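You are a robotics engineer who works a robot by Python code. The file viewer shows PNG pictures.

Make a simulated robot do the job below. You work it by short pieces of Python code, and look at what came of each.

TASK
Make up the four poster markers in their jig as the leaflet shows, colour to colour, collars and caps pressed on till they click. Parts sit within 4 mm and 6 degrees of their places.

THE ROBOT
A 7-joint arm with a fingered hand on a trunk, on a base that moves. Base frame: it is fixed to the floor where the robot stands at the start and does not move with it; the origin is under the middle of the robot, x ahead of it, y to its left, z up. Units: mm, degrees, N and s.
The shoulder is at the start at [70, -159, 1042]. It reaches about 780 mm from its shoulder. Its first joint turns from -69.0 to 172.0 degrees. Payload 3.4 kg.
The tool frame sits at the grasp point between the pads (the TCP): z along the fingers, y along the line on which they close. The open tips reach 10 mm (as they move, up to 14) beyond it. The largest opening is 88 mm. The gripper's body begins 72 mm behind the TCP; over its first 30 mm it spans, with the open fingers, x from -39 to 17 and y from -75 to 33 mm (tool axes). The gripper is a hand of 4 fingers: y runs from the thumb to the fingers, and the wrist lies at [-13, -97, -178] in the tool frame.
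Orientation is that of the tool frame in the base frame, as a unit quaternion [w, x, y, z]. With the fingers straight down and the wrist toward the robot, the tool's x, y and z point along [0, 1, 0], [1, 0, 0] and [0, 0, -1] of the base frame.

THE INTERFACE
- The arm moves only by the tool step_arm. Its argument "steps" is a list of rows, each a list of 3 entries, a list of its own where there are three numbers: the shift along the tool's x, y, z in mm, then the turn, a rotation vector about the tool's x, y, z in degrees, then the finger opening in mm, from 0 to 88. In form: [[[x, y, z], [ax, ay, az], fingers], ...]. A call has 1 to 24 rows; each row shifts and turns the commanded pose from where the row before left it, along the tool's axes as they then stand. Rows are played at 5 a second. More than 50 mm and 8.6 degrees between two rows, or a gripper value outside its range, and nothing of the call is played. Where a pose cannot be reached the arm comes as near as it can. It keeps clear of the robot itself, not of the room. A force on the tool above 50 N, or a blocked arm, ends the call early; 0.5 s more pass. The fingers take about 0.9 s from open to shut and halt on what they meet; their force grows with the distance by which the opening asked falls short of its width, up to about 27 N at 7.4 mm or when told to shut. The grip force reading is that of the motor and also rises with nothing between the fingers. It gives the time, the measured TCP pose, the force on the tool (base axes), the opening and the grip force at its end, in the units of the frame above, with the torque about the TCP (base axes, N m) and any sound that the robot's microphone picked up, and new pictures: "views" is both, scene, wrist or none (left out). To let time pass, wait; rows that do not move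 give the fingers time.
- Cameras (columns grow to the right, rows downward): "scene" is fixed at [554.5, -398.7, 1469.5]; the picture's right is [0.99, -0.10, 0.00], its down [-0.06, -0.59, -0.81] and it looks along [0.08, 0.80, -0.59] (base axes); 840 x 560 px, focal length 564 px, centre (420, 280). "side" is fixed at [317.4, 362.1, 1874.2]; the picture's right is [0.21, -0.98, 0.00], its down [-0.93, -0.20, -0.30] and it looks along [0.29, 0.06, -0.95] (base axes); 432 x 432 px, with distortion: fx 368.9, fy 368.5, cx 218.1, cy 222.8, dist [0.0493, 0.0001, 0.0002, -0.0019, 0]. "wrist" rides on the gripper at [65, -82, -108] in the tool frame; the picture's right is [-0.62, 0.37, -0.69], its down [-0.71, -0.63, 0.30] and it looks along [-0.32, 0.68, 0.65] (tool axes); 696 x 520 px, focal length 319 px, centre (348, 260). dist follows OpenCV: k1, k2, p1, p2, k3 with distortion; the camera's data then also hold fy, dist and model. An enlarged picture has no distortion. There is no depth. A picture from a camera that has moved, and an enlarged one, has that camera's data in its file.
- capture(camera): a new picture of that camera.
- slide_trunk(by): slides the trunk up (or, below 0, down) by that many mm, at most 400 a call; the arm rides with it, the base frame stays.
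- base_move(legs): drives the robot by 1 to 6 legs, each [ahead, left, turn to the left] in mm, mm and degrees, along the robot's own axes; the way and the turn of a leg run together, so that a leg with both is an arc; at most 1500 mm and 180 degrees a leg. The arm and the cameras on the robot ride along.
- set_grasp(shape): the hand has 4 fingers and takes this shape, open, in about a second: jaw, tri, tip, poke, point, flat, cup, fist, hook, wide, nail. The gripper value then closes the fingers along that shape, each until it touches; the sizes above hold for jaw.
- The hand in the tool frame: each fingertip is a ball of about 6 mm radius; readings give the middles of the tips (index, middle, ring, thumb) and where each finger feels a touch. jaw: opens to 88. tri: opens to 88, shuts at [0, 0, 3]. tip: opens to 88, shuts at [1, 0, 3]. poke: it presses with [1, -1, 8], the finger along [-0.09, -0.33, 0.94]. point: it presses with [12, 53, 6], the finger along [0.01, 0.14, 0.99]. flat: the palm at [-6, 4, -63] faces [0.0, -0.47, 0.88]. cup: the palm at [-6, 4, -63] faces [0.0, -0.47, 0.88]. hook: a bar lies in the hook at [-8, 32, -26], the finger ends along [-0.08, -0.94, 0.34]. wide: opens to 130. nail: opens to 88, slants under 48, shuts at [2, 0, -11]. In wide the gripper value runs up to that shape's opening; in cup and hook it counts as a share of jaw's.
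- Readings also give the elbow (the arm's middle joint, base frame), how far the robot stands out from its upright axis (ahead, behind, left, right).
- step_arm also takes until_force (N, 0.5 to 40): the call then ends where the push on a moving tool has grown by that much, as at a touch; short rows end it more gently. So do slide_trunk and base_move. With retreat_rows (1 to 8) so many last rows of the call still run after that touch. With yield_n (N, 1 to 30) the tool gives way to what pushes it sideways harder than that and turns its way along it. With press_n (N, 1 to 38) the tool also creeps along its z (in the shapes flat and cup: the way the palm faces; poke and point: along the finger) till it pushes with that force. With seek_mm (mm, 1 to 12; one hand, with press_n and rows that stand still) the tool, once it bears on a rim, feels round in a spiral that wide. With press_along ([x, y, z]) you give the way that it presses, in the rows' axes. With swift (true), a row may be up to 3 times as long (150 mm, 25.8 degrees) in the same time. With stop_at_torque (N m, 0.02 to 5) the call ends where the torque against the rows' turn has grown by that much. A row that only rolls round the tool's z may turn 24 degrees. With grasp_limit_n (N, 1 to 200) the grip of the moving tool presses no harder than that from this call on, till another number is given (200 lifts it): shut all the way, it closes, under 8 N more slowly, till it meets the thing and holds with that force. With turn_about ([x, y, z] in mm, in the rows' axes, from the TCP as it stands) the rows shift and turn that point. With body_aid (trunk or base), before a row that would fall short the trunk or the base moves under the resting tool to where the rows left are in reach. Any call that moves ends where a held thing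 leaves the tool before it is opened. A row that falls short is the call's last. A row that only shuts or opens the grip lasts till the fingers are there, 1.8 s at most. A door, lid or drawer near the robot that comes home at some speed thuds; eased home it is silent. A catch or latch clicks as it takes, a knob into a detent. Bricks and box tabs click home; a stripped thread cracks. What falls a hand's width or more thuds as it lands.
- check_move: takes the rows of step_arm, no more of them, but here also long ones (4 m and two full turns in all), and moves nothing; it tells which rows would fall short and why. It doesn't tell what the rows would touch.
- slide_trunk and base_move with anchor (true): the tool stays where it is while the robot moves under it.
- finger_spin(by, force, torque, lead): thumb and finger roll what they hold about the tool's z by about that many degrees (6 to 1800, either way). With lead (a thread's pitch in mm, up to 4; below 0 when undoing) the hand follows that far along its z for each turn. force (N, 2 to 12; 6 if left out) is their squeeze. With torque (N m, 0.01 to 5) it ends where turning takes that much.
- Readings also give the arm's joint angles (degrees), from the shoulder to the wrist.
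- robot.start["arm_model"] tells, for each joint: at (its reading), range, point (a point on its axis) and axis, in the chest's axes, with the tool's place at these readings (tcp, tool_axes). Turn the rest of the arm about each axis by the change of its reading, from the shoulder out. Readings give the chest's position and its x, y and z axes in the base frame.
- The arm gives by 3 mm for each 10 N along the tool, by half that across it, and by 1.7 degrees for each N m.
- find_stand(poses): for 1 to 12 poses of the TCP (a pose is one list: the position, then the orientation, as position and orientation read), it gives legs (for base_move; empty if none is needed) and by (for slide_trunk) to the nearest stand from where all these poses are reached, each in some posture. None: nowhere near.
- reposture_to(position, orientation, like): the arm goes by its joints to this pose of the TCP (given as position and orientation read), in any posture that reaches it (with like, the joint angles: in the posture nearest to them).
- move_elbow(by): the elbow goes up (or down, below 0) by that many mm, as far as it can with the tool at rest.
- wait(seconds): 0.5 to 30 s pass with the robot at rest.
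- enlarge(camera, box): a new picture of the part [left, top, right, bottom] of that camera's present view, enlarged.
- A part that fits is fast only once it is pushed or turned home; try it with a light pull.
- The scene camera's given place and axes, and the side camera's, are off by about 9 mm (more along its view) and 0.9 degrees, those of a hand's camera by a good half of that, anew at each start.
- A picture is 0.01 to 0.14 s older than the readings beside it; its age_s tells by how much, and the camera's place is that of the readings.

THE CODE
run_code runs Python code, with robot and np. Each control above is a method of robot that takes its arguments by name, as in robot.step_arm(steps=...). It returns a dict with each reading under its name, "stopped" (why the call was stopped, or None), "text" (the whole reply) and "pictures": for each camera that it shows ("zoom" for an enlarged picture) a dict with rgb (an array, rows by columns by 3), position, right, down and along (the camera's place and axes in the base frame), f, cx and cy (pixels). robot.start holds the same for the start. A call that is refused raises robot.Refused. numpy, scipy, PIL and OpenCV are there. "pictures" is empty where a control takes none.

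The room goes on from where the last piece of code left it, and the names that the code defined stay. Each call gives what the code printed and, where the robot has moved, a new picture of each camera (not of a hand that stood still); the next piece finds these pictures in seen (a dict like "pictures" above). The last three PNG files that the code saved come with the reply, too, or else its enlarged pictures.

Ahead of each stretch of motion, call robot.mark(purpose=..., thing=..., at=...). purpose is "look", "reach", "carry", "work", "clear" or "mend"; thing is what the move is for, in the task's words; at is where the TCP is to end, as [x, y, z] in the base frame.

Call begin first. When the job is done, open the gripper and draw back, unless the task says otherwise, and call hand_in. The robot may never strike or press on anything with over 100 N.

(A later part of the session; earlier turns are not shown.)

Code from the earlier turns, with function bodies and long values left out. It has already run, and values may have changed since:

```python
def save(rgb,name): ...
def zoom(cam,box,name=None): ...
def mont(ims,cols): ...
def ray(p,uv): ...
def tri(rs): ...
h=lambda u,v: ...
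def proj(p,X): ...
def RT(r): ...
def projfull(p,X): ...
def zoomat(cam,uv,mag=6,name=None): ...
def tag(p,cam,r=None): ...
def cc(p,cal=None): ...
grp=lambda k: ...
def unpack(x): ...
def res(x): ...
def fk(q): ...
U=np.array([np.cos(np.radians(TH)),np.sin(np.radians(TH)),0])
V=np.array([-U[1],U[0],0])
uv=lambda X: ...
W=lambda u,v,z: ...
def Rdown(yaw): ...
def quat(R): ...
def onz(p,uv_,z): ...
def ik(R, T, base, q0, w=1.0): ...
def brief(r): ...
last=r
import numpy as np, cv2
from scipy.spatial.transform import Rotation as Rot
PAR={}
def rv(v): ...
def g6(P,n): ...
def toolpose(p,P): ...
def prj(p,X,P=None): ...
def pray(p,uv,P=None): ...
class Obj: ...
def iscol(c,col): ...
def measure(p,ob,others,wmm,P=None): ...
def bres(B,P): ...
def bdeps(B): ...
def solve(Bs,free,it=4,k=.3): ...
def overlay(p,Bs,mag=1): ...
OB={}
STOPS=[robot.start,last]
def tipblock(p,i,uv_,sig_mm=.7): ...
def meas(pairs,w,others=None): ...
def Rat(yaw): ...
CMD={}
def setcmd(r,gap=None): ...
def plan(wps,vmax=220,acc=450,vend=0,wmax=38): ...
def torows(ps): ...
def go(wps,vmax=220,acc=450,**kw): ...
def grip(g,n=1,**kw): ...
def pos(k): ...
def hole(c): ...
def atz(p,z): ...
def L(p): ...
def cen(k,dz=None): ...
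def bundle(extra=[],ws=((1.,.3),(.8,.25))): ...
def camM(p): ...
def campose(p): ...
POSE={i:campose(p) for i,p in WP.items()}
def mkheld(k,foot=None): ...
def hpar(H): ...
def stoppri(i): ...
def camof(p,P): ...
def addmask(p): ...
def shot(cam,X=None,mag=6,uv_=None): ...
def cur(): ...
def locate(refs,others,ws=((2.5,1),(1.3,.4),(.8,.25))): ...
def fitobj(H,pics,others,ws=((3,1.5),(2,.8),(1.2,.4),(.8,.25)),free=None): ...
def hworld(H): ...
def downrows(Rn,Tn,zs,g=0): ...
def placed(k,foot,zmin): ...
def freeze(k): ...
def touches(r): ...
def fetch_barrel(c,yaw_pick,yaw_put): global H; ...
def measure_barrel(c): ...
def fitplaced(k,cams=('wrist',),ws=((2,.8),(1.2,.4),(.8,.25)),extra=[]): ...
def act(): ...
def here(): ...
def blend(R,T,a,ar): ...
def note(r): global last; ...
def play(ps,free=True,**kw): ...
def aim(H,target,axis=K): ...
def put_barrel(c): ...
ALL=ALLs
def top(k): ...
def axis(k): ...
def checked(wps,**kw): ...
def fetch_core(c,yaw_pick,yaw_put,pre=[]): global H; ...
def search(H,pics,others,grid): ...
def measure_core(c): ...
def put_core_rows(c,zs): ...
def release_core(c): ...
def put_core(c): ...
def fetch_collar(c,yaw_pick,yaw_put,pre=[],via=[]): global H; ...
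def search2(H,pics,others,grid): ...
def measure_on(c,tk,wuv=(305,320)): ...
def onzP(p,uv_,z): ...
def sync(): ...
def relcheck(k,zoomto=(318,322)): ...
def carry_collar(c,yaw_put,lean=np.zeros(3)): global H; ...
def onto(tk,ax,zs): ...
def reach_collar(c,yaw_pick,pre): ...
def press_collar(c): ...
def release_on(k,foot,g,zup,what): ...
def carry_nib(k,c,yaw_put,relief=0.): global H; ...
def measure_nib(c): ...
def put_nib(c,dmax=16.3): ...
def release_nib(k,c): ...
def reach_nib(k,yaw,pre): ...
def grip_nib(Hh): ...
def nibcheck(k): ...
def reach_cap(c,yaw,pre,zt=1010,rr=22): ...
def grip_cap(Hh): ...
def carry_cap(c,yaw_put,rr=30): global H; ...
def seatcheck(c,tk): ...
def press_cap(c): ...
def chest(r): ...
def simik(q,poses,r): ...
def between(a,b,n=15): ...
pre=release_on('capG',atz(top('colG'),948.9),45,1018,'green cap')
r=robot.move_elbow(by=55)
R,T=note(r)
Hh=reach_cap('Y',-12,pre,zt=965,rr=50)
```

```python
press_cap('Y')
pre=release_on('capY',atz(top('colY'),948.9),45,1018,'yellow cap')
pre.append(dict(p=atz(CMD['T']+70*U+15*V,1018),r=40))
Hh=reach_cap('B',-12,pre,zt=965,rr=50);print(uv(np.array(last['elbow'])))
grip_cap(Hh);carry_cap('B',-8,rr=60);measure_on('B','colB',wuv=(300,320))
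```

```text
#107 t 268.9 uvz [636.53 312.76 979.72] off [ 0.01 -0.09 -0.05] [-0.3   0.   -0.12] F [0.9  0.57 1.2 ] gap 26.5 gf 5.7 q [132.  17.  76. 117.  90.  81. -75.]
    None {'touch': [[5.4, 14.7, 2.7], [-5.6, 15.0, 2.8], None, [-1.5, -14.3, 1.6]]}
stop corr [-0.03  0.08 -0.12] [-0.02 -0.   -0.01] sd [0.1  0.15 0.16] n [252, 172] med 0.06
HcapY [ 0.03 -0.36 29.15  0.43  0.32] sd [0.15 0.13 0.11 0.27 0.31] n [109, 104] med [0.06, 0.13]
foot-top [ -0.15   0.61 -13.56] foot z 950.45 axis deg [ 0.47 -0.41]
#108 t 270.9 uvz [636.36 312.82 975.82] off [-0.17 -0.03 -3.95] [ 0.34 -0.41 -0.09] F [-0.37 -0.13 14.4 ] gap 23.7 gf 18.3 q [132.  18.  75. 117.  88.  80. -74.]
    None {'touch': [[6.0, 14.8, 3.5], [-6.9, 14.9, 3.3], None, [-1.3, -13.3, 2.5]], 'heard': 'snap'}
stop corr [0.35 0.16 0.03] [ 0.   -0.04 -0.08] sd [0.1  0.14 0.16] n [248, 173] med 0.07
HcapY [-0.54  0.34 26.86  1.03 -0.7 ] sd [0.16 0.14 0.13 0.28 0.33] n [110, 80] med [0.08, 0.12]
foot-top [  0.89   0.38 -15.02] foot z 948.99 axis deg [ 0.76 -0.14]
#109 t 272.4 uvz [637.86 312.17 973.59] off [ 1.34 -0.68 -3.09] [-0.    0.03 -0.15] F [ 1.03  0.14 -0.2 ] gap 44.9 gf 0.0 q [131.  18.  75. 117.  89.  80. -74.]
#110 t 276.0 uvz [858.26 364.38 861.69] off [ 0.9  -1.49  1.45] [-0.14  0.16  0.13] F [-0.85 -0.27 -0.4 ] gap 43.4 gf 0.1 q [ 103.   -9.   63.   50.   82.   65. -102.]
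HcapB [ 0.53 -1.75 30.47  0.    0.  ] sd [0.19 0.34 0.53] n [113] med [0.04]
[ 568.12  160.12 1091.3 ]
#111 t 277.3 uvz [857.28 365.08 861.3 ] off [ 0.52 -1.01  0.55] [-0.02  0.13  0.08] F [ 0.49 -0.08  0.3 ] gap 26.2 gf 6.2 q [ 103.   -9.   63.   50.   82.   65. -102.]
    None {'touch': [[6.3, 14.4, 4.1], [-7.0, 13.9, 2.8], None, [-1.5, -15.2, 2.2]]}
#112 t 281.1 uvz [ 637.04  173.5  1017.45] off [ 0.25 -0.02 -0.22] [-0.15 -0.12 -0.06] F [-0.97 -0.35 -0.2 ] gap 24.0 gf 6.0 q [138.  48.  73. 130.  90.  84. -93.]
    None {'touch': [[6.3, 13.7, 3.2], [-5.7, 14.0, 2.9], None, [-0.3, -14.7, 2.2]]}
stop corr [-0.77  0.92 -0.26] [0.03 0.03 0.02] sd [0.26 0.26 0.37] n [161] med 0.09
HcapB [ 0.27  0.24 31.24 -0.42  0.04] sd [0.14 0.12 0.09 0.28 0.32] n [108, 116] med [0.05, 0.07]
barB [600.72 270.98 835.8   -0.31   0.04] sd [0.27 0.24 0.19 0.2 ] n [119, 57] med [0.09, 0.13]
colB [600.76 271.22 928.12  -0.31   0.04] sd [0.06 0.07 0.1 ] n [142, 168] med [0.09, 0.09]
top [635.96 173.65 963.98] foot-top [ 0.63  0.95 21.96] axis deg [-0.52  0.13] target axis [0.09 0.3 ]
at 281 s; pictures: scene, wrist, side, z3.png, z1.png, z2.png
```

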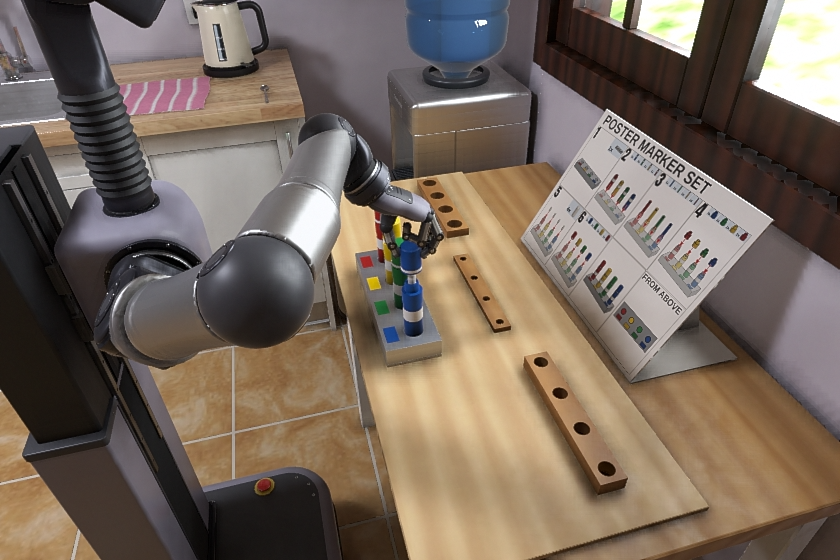

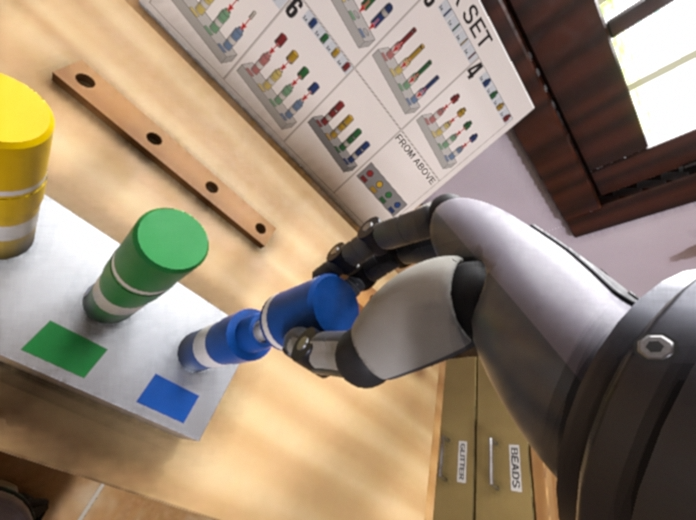

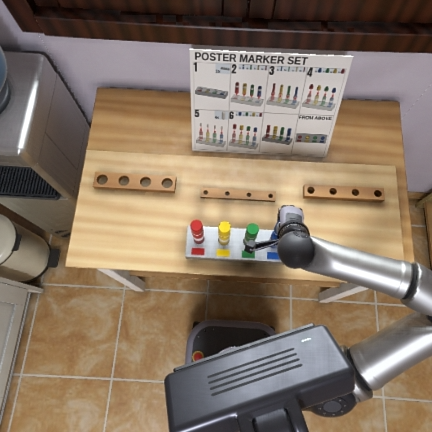

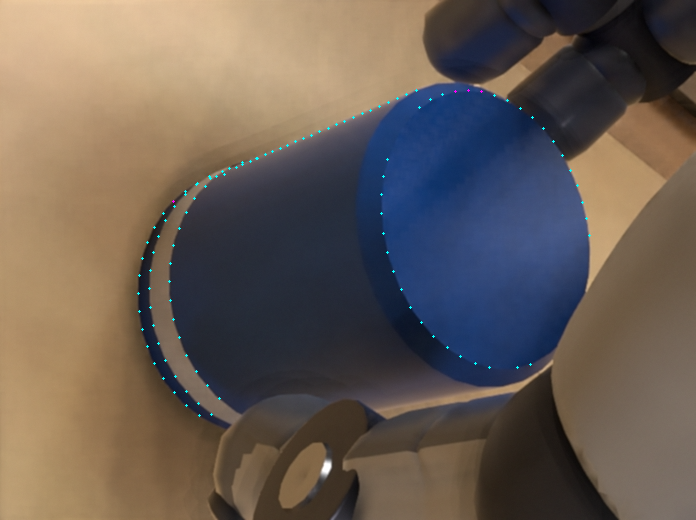

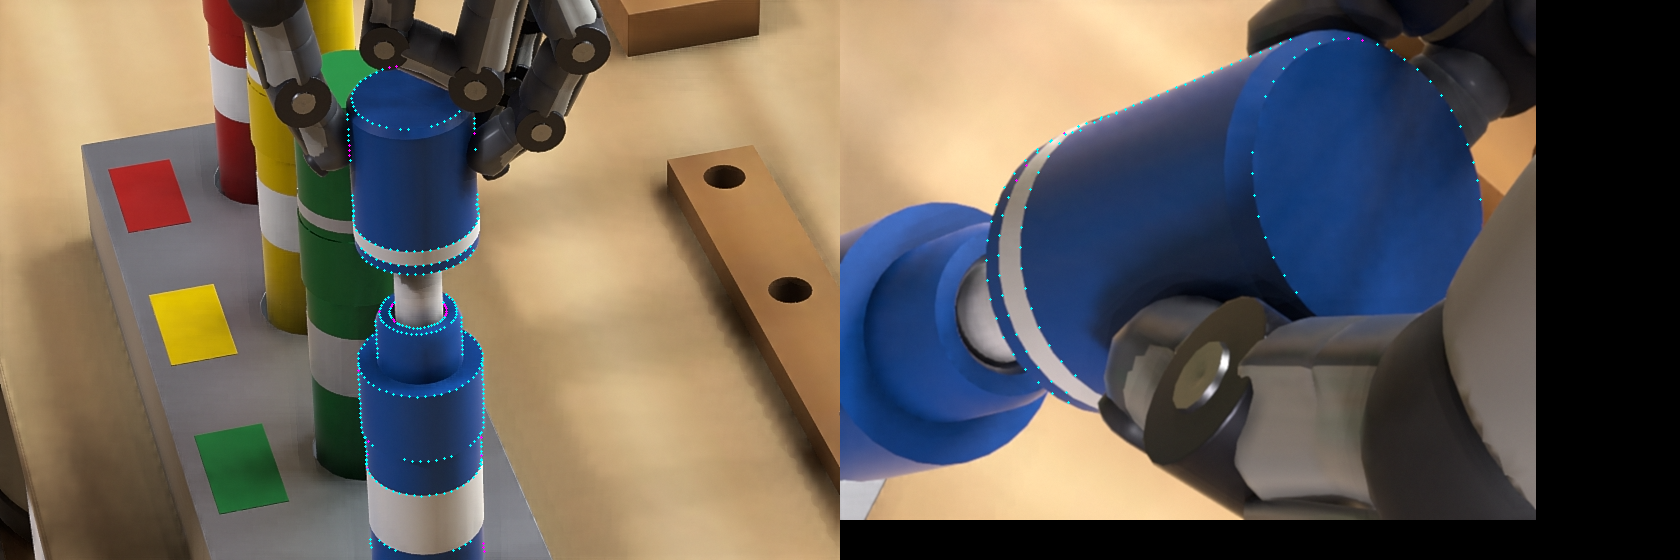

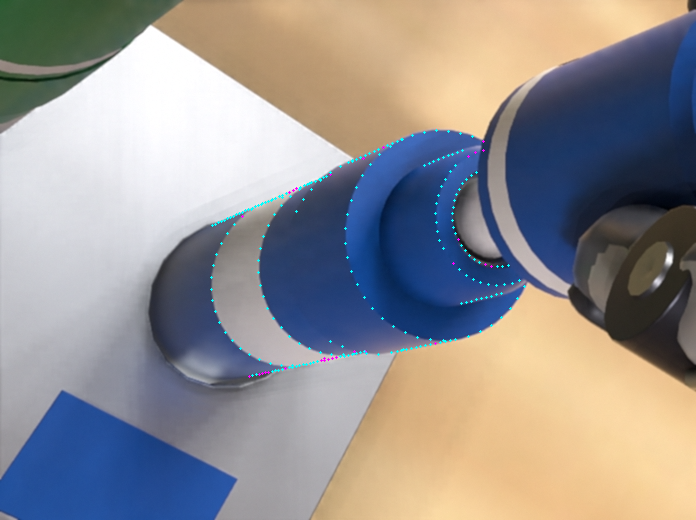

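```python
press_cap('B')
pre=release_on('capB',atz(top('colB'),948.9),45,1030,'blue cap');H=None
end=W(610,215,1140);robot.mark(purpose='clear',thing='blue cap',at=L(end))
pre[0]['r']=25
checked(pre+[dict(p=end,g=88,R=Rat(-8))])
wj=shot('wrist',hole('G'),2.2);locate([(wj,OB['jig'])],ALL)
ims=[]
vis=[o for o in ALL if o.kind not in('nib','cor')]
for c in 'RYGB':
    sh=shot('scene',top('col'+c)-[0,0,25],5);wh=shot('wrist',top('col'+c)-[0,0,15],4);Bq=[]
    for k in('bar','col','cap'):
        k+=c
        if k[:3]!='bar': PAR[k+'.tx'],PAR[k+'.ty']=PAR['bar'+c+'.tx'],PAR['bar'+c+'.ty']
        Bq+=fitobj(OB[k],[sh,wh],vis,ws=((1.5,.6),(.8,.25)),free=[k+a for a in(('.x','.y','.z') if k[:3]!='bar' else('.x','.y','.z','.tx','.ty'))])
    print(c,'cap top - hole',uv(top('cap'+c)-hole(c)));ims.append(sh['rgb'])
save(shot('scene',top('colG')-[0,0,20],3.2)['rgb'],'z1.png');save(shot('wrist',top('colG')-[0,0,20],2)['rgb'],'z2.png')
```

```text
#113 t 283.9 uvz [636.61 173.9  981.11] off [ 0.05  1.32 -0.21] [-0.08 -0.01 -0.04] F [0.01 0.71 1.3 ] gap 24.8 gf 5.7 q [135.  48.  70. 133.  85.  81. -89.]
    None {'touch': [[5.4, 14.0, 4.4], [-6.5, 13.2, 2.5], None, [-0.3, -14.0, 2.1]]}
stop corr [-0.13 -0.4  -0.14] [-0.01 -0.01 -0.01] sd [0.22 0.22 0.39] n [144] med 0.09
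HcapB [ 0.11  0.01 30.79 -0.23  0.13] sd [0.14 0.13 0.1  0.29 0.33] n [109, 121] med [0.06, 0.09]
foot-top [  0.25  -0.2  -13.8 ] foot z 950.18 axis deg [0.3 0.2]
#114 t 285.9 uvz [635.84 174.34 977.67] off [-0.72  1.76 -3.66] [ 0.11 -0.59  0.08] F [ 0.12  0.18 14.37] gap 22.1 gf 18.0 q [135.  48.  69. 133.  84.  81. -88.]
    None {'touch': [[5.5, 14.3, 3.0], [-6.1, 14.2, 2.8], None, [0.4, -14.7, 1.8]], 'heard': 'snap'}
stop corr [ 0.25 -0.29 -0.09] [ 0.   -0.02 -0.06] sd [0.21 0.22 0.39] n [144] med 0.09
HcapB [-0.19 -0.03 28.66  0.3   0.07] sd [0.15 0.12 0.1  0.28 0.34] n [107, 121] med [0.06, 0.08]
foot-top [  0.09   0.16 -15.07] foot z 948.91 axis deg [ 0.25 -0.01]
#115 t 287.6 uvz [636.49 172.86 976.94] off [ 0.65 -1.48 -1.59] [-0.07 -0.01  0.  ] F [-0.23  0.44  0.5 ] gap 44.3 gf 0.1 q [135.  48.  69. 133.  84.  81. -89.]
#116 t 289.5 uvz [ 609.76  213.77 1139.4 ] off [-0.24 -1.23 -0.6 ] [ 0.28  0.06 -0.05] F [ 0.72  0.09 -1.4 ] gap 87.0 gf 0.1 q [ 149.   37.   82.  112.  107.   94. -100.]
stop corr [0.22 0.16 0.07] [ 0.01 -0.01  0.01] sd [0.41 0.4  0.29] n [246] med 0.1
barR [567.82 478.02 836.    -0.2    0.37] sd [0.25 0.27 0.32 0.23 0.21] n [39, 52] med [0.09, 0.12]
colR [568.2  478.38 927.75  -0.2    0.37] sd [0.15 0.22 0.41] n [28, 30] med [0.05, 0.14]
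capR [568.11 478.21 949.19  -0.2    0.37] sd [0.08 0.11 0.14] n [118, 69] med [0.07, 0.09]
R cap top - hole [  1.13   0.38 125.27]
barY [578.94 408.41 836.32   0.08   0.19] sd [0.24 0.22 0.3  0.2  0.2 ] n [37, 111] med [0.1, 0.09]
colY [579.23 408.38 928.1    0.08   0.19] sd [0.14 0.11 0.4 ] n [28, 67] med [0.05, 0.08]
capY [579.13 408.43 949.34   0.08   0.19] sd [0.06 0.07 0.12] n [119, 167] med [0.06, 0.1]
Y cap top - hole [  0.76  -0.51 125.42]
barG [589.49 339.28 836.29   0.31  -0.06] sd [0.27 0.23 0.26 0.2  0.22] n [24, 112] med [0.03, 0.08]
colG [589.57 338.91 928.22   0.31  -0.06] sd [0.22 0.11 0.46] n [13, 65] med [0.05, 0.08]
capG [589.57 338.95 949.32   0.31  -0.06] sd [0.07 0.06 0.11] n [96, 168] med [0.08, 0.12]
G cap top - hole [ -0.16  -0.98 125.4 ]
barB [600.73 271.05 836.07  -0.23  -0.03] sd [0.21 0.25 0.15 0.2  0.17] n [83, 116] med [0.1, 0.12]
colB [600.71 271.28 928.02  -0.23  -0.03] sd [0.09 0.13 0.21] n [64, 67] med [0.05, 0.1]
capB [600.7  271.14 949.33  -0.23  -0.03] sd [0.06 0.07 0.09] n [160, 169] med [0.07, 0.1]
B cap top - hole [  0.13   0.63 125.41]
at 290 s; pictures: scene, wrist, side, z1.png, z2.png
```

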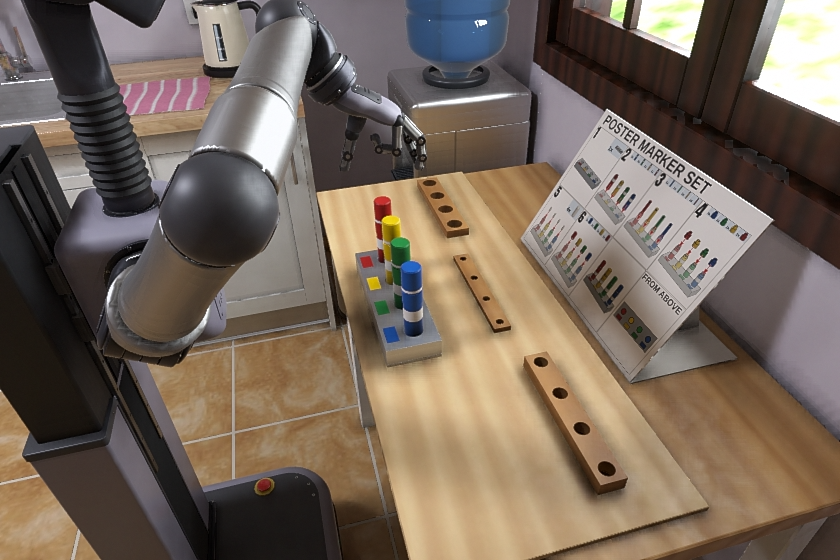

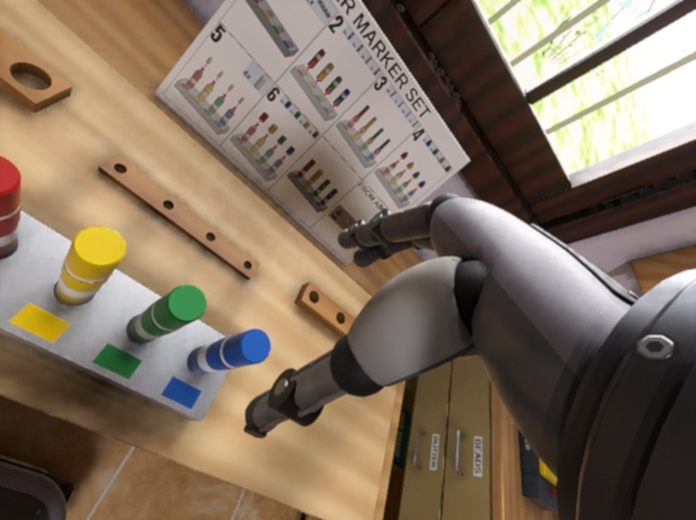

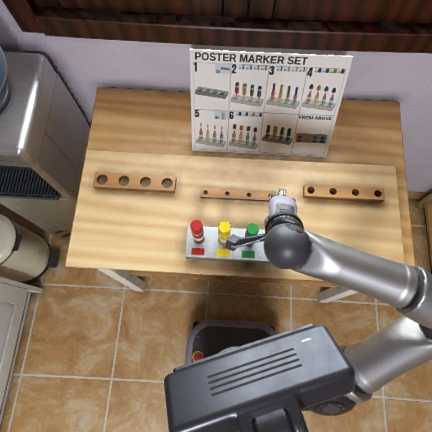

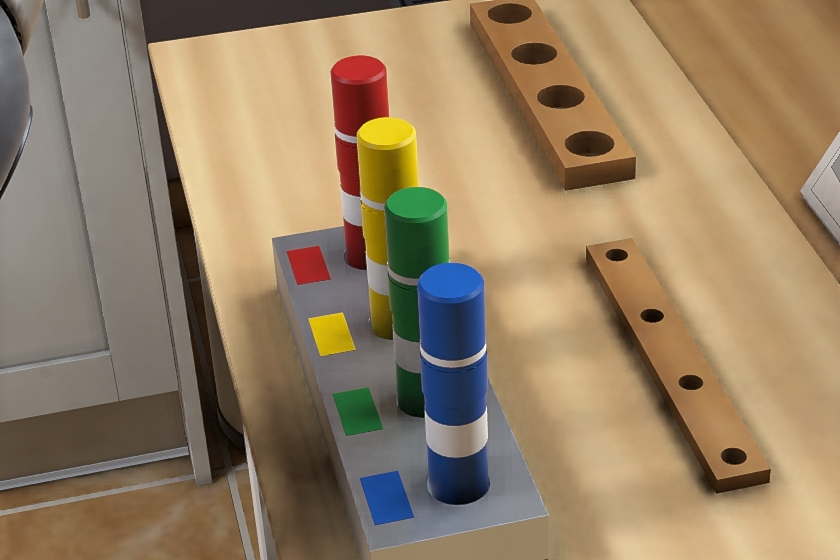

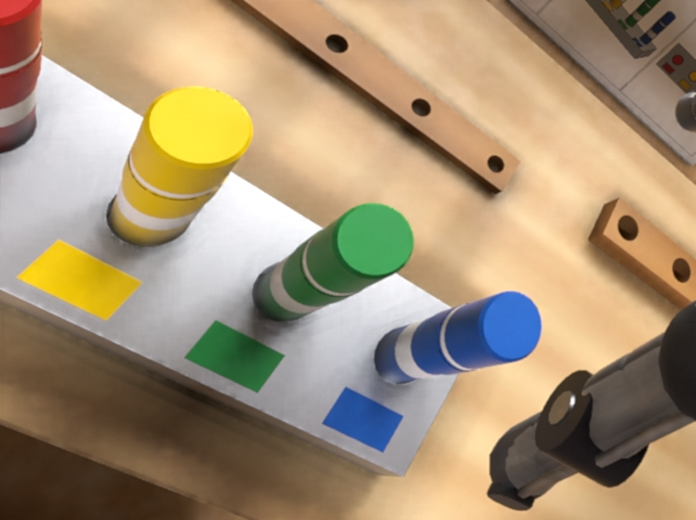

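Request:
hand_in()

```text
Handed in.
```

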